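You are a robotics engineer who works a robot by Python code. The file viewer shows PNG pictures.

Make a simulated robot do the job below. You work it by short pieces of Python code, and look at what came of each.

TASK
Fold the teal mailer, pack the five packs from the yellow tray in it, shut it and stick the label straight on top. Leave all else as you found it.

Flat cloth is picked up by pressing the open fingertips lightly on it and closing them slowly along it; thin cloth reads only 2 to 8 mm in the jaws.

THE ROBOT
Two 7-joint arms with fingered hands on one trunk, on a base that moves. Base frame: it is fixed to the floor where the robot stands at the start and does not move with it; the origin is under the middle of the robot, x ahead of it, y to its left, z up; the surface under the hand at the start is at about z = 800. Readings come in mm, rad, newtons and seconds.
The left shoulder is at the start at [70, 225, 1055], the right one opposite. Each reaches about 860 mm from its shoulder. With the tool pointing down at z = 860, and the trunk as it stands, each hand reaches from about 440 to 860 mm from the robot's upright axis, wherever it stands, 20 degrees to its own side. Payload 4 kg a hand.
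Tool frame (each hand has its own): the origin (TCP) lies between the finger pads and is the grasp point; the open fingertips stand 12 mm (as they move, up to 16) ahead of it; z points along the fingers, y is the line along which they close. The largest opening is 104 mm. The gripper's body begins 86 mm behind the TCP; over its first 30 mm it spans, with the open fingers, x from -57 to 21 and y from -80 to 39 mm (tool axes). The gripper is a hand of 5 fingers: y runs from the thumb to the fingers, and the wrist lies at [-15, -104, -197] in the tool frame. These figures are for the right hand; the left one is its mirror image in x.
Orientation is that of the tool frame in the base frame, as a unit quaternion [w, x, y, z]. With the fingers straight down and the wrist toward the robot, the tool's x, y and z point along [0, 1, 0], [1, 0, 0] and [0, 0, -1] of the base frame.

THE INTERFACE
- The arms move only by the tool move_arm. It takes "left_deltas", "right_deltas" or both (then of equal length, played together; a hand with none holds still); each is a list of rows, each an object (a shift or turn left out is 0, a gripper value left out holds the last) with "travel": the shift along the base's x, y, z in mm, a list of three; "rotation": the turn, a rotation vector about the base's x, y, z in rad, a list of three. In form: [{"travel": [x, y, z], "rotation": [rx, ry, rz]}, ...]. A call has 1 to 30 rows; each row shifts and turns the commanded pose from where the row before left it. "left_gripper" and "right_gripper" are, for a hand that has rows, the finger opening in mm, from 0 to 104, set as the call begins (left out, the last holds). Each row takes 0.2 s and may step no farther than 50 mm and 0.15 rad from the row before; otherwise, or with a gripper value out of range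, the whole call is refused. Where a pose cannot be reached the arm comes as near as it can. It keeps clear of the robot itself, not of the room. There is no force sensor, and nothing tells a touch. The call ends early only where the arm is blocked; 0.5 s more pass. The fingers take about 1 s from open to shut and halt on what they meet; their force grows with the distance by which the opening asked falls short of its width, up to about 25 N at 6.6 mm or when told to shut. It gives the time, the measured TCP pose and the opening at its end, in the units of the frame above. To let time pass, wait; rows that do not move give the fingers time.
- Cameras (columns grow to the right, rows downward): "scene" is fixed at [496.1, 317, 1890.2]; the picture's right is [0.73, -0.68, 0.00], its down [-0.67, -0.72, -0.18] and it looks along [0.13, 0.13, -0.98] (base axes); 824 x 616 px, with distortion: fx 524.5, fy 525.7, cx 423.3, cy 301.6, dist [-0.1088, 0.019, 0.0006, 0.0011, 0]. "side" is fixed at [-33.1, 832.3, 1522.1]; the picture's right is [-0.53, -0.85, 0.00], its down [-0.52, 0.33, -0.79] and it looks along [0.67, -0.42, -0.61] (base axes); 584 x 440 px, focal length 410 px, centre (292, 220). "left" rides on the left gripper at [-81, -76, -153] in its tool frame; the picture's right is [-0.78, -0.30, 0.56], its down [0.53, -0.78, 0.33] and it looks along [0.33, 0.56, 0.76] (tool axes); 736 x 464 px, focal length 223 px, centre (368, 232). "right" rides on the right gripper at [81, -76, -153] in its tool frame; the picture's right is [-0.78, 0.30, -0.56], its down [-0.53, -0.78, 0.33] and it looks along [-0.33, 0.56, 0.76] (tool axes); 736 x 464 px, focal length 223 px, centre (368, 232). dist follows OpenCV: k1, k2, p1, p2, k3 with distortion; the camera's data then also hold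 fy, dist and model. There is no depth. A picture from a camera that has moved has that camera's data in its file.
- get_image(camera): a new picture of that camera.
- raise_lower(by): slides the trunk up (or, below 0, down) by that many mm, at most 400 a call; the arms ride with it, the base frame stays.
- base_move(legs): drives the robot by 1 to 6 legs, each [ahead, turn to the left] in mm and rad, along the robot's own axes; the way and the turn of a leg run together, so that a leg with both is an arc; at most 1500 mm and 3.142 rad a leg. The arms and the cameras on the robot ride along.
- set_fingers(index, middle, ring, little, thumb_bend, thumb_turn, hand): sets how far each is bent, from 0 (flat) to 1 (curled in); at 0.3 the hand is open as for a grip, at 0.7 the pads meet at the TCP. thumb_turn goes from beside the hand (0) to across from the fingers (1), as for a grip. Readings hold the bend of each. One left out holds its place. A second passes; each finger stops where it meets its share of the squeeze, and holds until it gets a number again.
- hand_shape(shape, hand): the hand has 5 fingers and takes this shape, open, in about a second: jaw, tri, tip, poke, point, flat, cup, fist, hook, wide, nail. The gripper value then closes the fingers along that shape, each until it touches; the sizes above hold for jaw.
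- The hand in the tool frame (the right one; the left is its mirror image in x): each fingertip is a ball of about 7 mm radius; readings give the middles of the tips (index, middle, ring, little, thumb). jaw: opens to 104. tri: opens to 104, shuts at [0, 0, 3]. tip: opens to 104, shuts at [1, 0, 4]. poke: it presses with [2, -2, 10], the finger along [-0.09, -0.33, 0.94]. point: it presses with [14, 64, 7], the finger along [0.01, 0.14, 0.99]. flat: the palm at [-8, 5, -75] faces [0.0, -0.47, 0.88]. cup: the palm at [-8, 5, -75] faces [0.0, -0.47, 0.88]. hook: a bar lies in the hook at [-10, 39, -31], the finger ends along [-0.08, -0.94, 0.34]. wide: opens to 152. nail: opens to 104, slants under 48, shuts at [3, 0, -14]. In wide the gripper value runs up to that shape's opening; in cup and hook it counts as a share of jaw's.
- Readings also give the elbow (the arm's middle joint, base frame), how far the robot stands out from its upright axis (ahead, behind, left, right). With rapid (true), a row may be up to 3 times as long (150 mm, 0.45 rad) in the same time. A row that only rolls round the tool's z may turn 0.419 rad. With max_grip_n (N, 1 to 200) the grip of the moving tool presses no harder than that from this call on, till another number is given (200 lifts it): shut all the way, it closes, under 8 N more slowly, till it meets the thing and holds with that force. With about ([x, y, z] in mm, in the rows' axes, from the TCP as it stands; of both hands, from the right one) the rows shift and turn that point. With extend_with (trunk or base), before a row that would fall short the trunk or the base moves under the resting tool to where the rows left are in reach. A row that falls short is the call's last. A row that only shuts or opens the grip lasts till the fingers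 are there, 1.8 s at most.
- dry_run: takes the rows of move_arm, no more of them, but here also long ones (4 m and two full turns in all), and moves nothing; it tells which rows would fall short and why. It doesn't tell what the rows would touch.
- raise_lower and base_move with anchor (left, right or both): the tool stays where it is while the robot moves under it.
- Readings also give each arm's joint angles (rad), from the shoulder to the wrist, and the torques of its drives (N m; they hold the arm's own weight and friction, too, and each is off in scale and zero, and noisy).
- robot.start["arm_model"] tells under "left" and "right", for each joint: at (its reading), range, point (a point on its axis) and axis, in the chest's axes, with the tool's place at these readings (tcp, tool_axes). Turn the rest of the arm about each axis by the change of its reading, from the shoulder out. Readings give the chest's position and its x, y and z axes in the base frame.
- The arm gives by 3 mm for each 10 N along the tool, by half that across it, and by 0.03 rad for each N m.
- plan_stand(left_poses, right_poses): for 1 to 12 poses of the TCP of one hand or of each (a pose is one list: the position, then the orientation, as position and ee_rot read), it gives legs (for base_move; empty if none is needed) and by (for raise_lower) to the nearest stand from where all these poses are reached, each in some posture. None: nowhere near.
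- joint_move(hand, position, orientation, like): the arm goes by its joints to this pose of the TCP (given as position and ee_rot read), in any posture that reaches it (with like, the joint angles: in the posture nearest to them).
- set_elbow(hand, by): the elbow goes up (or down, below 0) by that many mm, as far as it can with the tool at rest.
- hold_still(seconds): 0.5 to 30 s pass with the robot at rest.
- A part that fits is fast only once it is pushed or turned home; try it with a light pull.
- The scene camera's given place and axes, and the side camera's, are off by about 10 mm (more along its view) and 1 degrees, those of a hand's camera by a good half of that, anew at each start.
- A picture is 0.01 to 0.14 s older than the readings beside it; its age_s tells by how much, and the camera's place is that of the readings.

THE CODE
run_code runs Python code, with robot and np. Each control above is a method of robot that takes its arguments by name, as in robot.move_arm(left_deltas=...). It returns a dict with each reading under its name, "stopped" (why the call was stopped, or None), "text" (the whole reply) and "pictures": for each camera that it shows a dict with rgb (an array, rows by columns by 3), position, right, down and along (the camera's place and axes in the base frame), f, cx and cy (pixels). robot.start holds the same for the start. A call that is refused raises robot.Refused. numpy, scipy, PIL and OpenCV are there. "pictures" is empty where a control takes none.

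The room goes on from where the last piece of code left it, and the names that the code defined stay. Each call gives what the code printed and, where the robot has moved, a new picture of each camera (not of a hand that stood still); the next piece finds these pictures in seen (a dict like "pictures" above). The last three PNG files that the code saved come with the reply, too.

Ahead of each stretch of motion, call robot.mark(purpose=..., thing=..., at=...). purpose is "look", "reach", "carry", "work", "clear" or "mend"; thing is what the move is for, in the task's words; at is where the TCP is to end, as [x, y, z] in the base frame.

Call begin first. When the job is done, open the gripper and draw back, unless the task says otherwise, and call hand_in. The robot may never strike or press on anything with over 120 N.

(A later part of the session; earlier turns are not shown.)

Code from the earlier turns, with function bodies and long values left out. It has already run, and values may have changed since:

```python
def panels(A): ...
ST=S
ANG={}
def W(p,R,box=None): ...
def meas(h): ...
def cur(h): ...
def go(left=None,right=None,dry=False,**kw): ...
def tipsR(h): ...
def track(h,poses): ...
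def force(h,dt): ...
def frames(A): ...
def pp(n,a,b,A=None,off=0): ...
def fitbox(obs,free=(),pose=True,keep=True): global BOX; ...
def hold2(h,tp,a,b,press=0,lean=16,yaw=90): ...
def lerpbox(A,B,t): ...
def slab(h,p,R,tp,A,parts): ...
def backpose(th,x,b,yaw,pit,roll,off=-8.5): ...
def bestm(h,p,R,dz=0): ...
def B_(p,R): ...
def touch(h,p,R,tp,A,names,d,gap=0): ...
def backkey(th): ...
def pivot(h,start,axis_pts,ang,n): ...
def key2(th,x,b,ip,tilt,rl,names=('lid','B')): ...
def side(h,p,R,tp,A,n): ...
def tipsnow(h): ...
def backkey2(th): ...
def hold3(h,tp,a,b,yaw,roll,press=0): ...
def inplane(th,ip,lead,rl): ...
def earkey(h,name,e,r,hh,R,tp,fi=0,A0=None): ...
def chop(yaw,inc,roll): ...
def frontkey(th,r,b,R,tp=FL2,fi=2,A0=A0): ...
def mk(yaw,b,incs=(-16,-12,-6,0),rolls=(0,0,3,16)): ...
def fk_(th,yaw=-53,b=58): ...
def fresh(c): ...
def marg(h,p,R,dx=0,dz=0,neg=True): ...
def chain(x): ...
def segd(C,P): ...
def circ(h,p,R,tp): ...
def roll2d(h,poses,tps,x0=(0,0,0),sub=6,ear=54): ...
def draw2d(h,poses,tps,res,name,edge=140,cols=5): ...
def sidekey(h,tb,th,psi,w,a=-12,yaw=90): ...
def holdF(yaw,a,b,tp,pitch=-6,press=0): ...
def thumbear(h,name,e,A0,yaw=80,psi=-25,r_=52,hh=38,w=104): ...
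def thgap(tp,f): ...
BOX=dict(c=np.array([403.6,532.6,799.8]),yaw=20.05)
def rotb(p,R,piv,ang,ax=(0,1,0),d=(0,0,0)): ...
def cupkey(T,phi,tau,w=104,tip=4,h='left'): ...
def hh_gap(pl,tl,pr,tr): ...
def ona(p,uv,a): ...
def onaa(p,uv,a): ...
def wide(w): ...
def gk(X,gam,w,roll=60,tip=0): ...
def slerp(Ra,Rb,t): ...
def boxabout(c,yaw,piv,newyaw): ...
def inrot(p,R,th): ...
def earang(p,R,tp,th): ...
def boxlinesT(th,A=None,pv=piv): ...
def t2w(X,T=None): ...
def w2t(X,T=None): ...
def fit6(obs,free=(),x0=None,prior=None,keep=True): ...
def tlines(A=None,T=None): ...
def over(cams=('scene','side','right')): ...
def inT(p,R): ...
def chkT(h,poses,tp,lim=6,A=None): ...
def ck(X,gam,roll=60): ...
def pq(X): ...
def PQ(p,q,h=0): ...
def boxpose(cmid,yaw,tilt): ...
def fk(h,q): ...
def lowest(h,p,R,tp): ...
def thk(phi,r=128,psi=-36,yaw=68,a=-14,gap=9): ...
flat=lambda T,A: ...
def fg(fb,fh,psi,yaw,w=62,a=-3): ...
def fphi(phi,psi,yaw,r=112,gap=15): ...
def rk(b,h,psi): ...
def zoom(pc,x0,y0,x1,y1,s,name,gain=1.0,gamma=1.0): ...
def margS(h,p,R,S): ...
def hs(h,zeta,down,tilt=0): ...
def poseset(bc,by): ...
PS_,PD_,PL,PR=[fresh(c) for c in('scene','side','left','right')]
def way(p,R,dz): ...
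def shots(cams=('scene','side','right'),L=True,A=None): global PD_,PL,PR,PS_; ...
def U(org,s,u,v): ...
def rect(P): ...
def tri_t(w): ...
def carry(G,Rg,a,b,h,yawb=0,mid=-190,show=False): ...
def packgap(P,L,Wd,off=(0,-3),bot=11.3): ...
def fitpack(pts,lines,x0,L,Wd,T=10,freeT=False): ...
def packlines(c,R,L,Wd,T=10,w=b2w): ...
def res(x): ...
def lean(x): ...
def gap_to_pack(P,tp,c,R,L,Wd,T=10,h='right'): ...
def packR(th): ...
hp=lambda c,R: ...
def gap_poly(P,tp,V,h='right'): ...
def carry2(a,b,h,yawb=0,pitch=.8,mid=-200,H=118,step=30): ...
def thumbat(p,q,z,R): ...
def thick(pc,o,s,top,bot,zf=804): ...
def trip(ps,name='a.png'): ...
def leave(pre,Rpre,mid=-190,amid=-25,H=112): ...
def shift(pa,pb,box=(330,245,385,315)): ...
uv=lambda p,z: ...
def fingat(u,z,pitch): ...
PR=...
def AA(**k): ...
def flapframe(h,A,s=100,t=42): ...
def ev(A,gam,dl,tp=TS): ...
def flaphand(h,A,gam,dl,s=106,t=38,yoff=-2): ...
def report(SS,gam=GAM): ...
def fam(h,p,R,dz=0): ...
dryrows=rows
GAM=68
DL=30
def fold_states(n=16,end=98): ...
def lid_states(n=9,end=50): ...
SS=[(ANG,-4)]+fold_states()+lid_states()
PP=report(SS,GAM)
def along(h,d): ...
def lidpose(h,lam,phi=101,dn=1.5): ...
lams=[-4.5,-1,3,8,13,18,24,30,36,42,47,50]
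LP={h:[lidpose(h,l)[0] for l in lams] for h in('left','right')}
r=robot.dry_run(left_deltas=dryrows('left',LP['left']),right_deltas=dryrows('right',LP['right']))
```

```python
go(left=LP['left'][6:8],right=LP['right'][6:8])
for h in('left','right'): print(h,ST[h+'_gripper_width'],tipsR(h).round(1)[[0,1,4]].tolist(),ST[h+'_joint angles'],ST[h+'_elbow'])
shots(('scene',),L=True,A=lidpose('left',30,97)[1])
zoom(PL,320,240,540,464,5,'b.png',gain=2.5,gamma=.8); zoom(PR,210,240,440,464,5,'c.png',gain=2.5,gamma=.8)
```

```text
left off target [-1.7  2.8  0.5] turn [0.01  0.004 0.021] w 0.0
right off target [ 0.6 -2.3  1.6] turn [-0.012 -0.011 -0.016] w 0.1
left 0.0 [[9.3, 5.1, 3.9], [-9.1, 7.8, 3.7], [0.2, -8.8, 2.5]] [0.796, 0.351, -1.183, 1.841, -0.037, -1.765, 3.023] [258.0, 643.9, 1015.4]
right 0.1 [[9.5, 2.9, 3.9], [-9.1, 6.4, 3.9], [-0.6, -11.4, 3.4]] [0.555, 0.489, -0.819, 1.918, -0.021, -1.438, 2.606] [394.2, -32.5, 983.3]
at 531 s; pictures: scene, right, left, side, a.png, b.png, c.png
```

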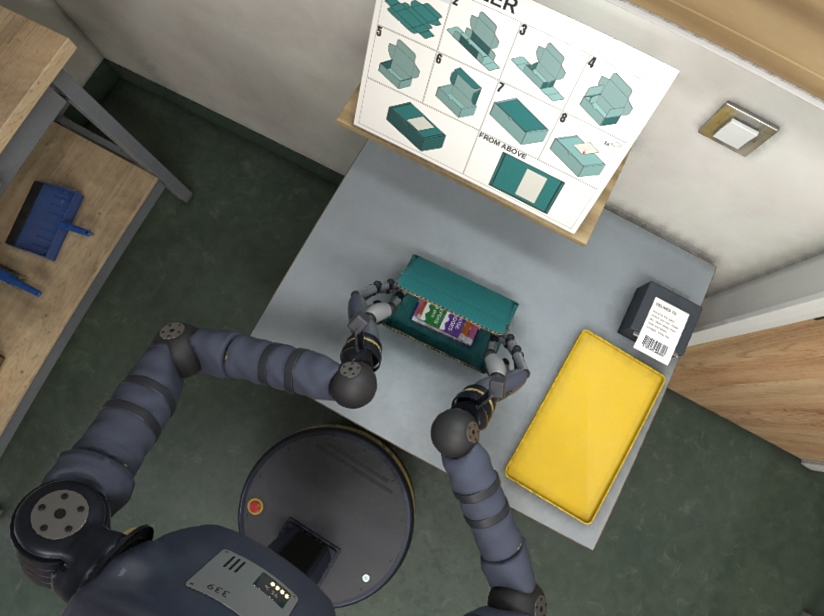

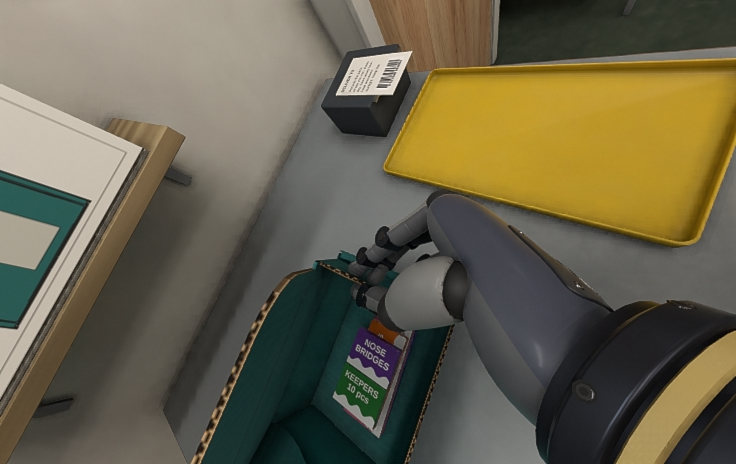

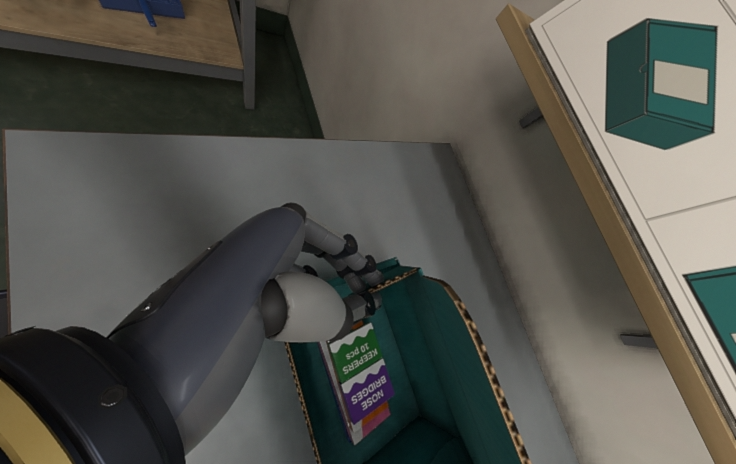

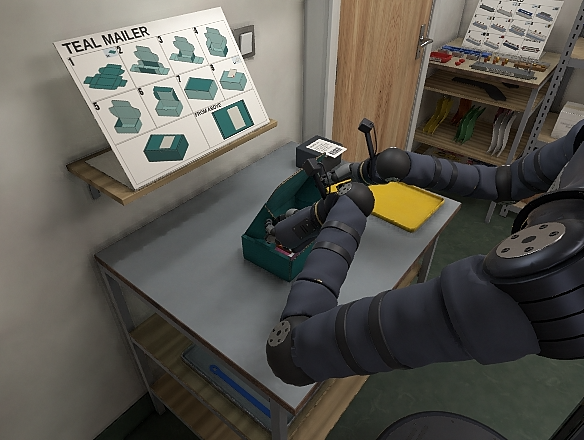

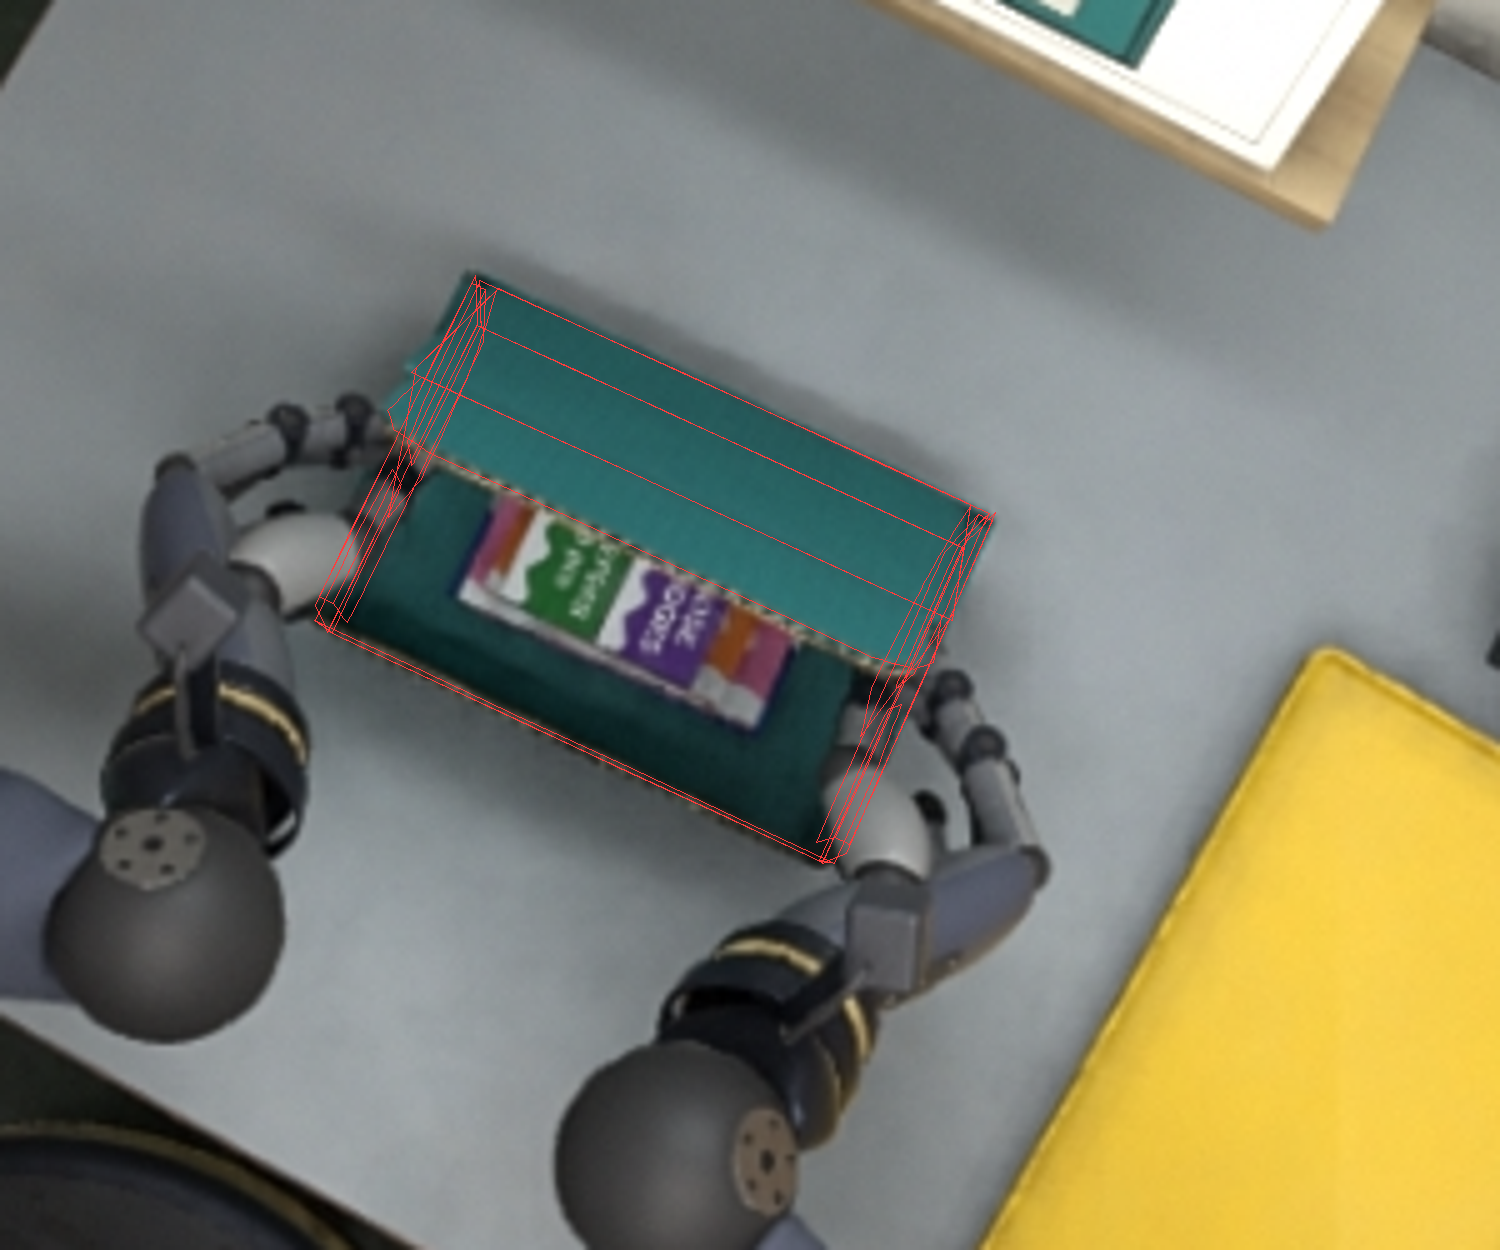

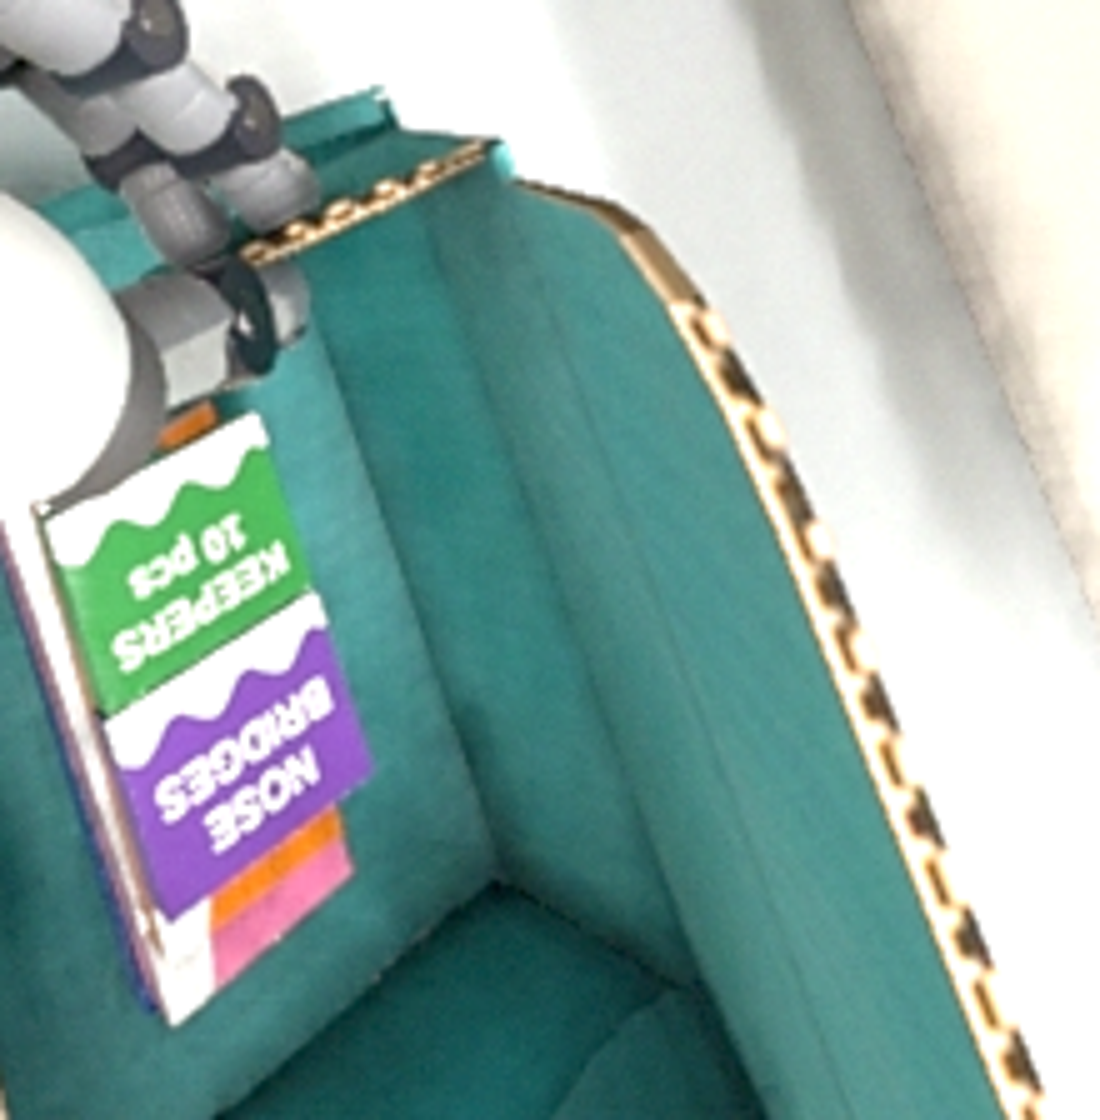

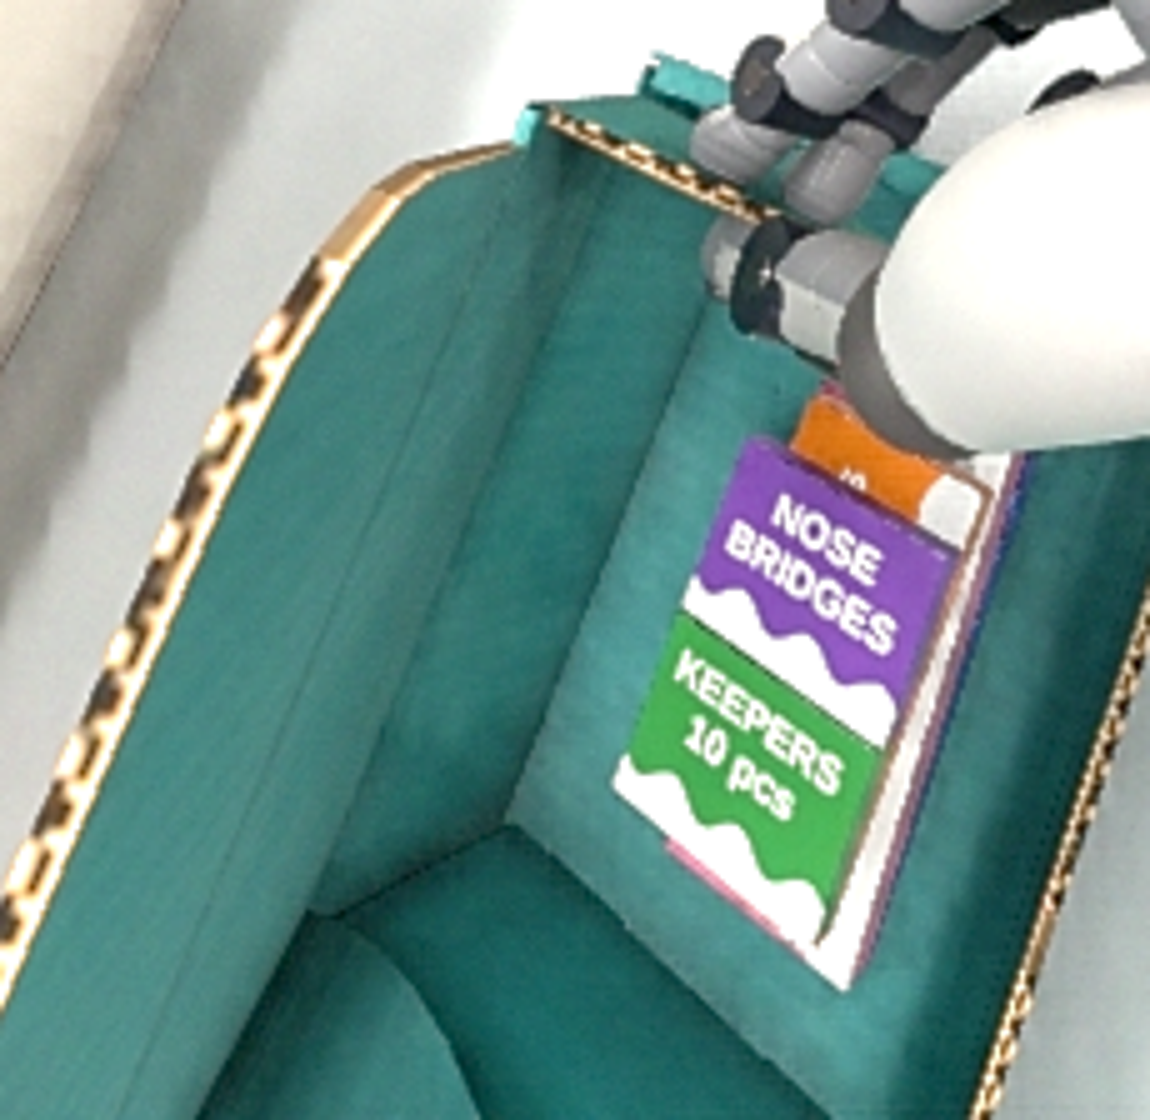

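```python
import inspect
print(ANG, BOX)
for h in ['left','right']:
    print(h, B_(*meas(h))[0])
```

```text
{'B': 86.5, 'lid': np.float64(-1.0125333491689559), 'dL': np.float64(6.270020662346341), 'dR': np.float64(0.05286554895188736), 'eBL': 90, 'eBR': 90, 'F': 85.5, 'eFL': 90, 'eFR': 90, 'oL': 90, 'sL': 90, 'iL': 90, 'oR': 90, 'sR': 90, 'iR': 90} {'c': array([659.8455835 , 399.64148096, 799.7989446 ]), 'yaw': np.float64(22.680387316440427)}
left [-15.94341231 101.23460127 146.6010554 ]
right [ -15.78719161 -100.4195224   147.7010554 ]
at 531 s; pictures: none, as the robot has not moved
```

```python
shots(('scene','side','right'),L=True,A=AA(lid=30,B=90,dR=97,dL=97,tuck=0))
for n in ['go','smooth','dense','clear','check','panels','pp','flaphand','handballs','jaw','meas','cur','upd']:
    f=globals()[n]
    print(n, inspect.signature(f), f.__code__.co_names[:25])
print(panels(AA(lid=30,B=90,dR=97,dL=97,tuck=0)).keys())
```

```text
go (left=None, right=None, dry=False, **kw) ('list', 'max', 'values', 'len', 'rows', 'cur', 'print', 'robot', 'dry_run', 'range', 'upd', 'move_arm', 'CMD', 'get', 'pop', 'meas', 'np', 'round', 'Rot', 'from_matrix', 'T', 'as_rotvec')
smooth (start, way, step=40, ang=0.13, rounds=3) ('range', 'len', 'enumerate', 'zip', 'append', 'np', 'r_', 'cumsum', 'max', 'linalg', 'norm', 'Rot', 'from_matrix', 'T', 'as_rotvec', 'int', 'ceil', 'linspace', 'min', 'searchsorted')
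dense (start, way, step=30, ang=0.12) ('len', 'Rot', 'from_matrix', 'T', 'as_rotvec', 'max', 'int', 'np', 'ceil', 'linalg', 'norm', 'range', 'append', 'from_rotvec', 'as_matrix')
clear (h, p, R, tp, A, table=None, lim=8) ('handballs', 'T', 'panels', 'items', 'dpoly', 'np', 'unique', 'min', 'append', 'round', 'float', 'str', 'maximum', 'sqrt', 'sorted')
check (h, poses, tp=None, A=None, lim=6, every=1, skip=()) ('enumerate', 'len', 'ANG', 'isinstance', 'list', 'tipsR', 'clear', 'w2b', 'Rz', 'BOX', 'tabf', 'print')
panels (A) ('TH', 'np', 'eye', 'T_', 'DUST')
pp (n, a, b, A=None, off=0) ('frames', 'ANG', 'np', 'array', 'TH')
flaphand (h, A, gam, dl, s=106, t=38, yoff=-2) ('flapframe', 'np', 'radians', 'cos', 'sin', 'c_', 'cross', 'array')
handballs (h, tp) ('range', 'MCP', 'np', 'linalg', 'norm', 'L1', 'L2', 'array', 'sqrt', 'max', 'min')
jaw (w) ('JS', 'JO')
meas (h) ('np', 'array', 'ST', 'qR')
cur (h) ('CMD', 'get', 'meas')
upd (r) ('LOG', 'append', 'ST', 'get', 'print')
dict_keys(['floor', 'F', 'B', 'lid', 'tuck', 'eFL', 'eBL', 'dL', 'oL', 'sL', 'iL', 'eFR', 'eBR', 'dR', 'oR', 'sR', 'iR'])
at 531 s; pictures: a.png, b.png, c.png
```

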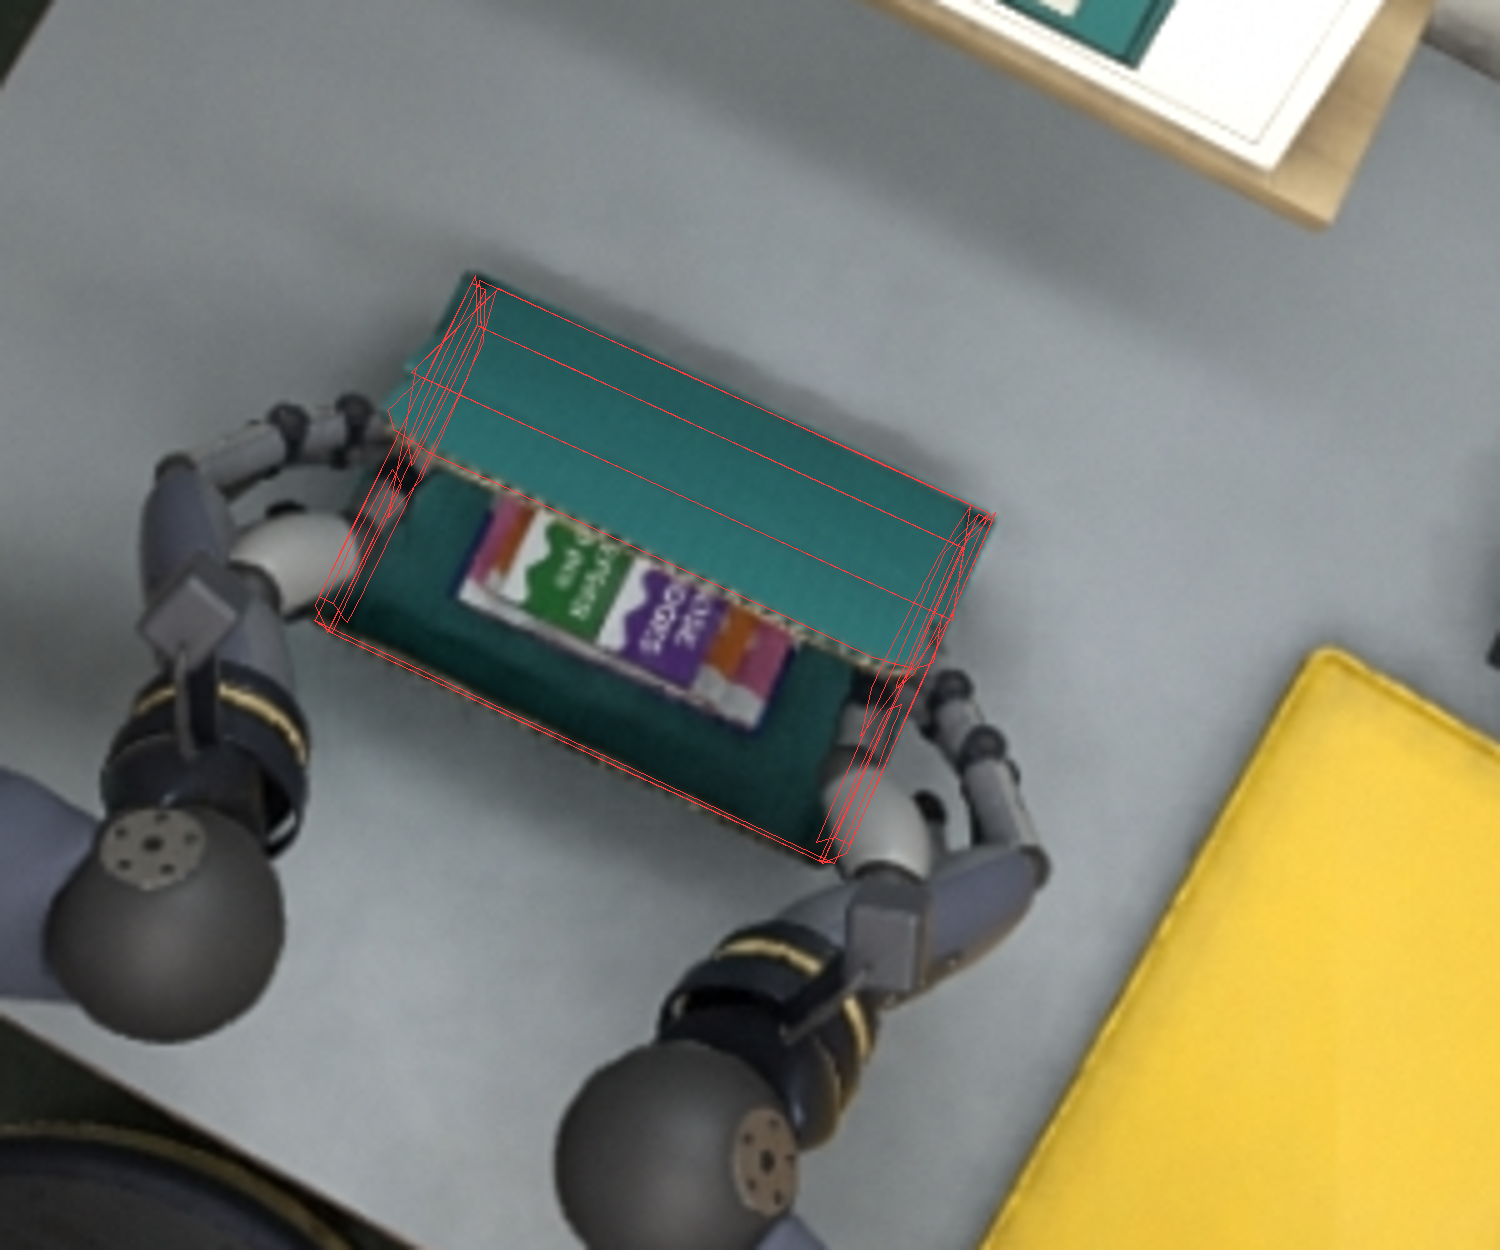

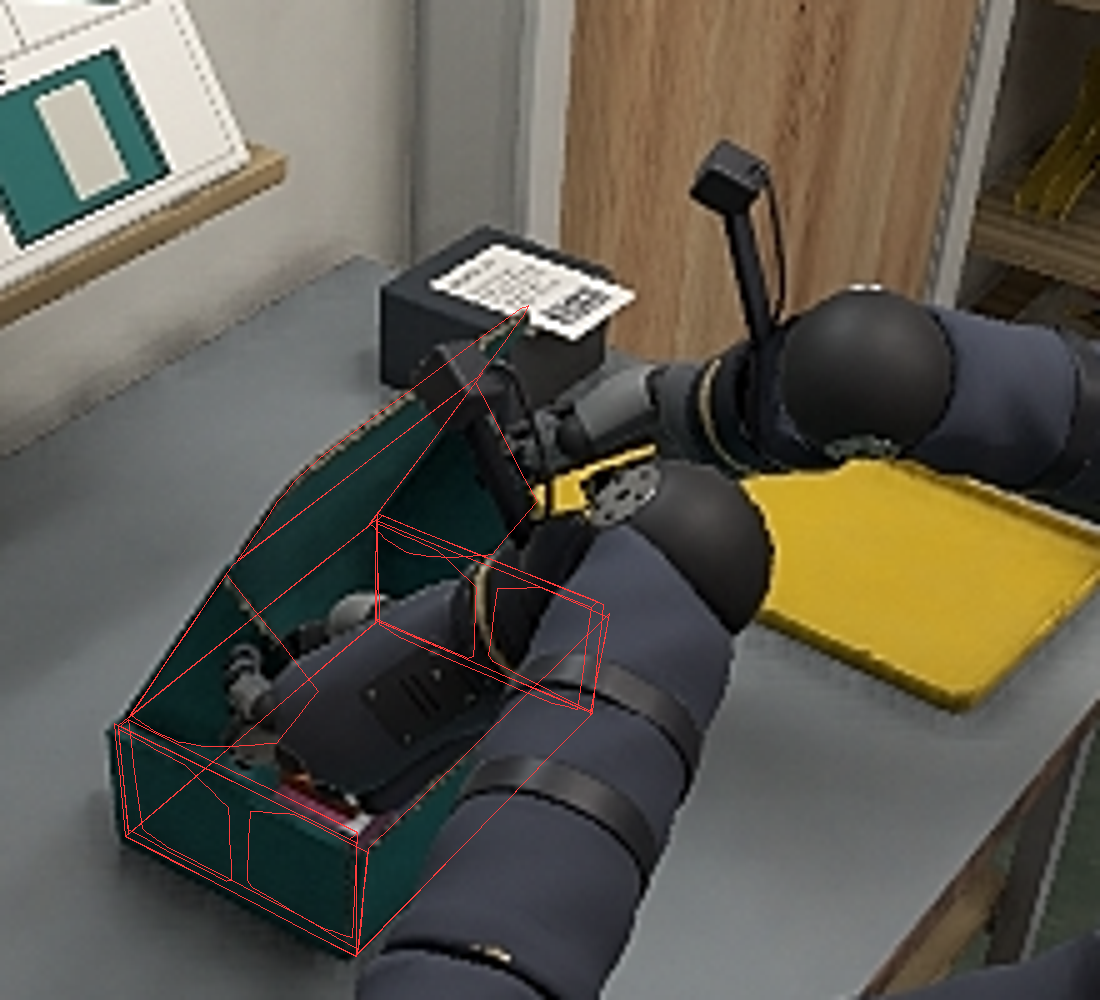

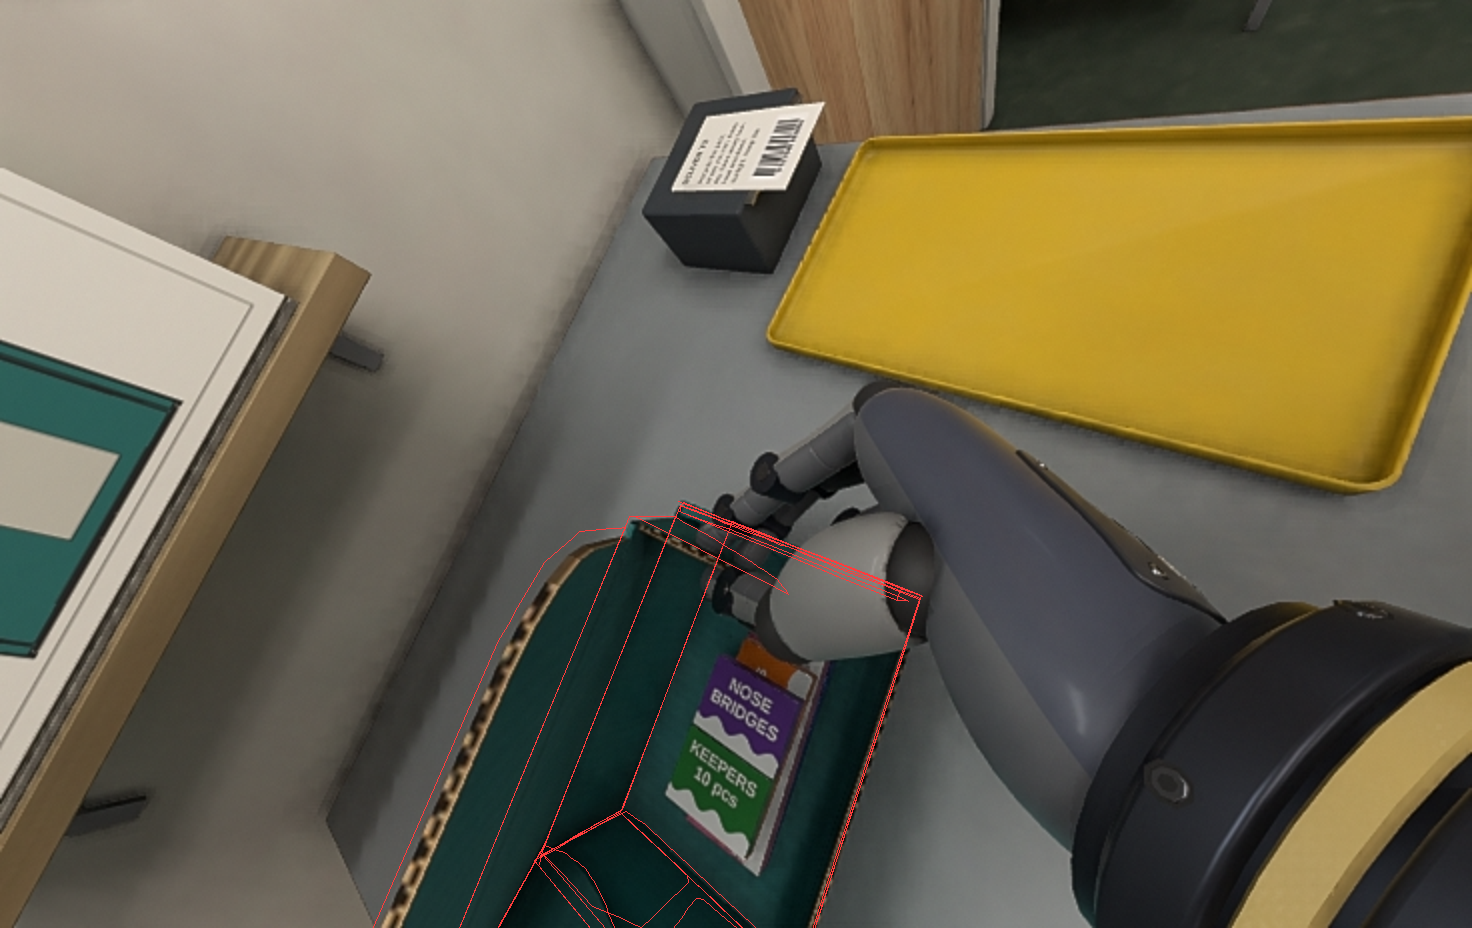

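```python
robot.mark(purpose='work',thing='mailer lid',at=[float(v) for v in LP['right'][-1][0]])
go(left=LP['left'][8:],right=LP['right'][8:])
shots(('scene','side','right'),L=True,A=AA(lid=50,B=90,dR=97,dL=97,tuck=0))
for h in ['left','right']:
    print(h, B_(*meas(h))[0], B_(*cur(h))[0], ST[h+'_opening'] if h+'_opening' in ST else '')
```

```text
left off target [-0.1  3.3  0.1] turn [0.005 0.008 0.017] w 0.0
right off target [-0.4 -0.6  1.5] turn [-0.004 -0.008 -0.018] w 0.1
left [-34.31278722 101.10785119 111.8010554 ] [-35.5276341   98.0221551  111.69000939] 
right [-36.09280059 -98.43653373 113.2010554 ] [-35.5276341  -98.0221551  111.69000939]
at 532 s; pictures: scene, right, left, side, a.png, b.png, c.png
```

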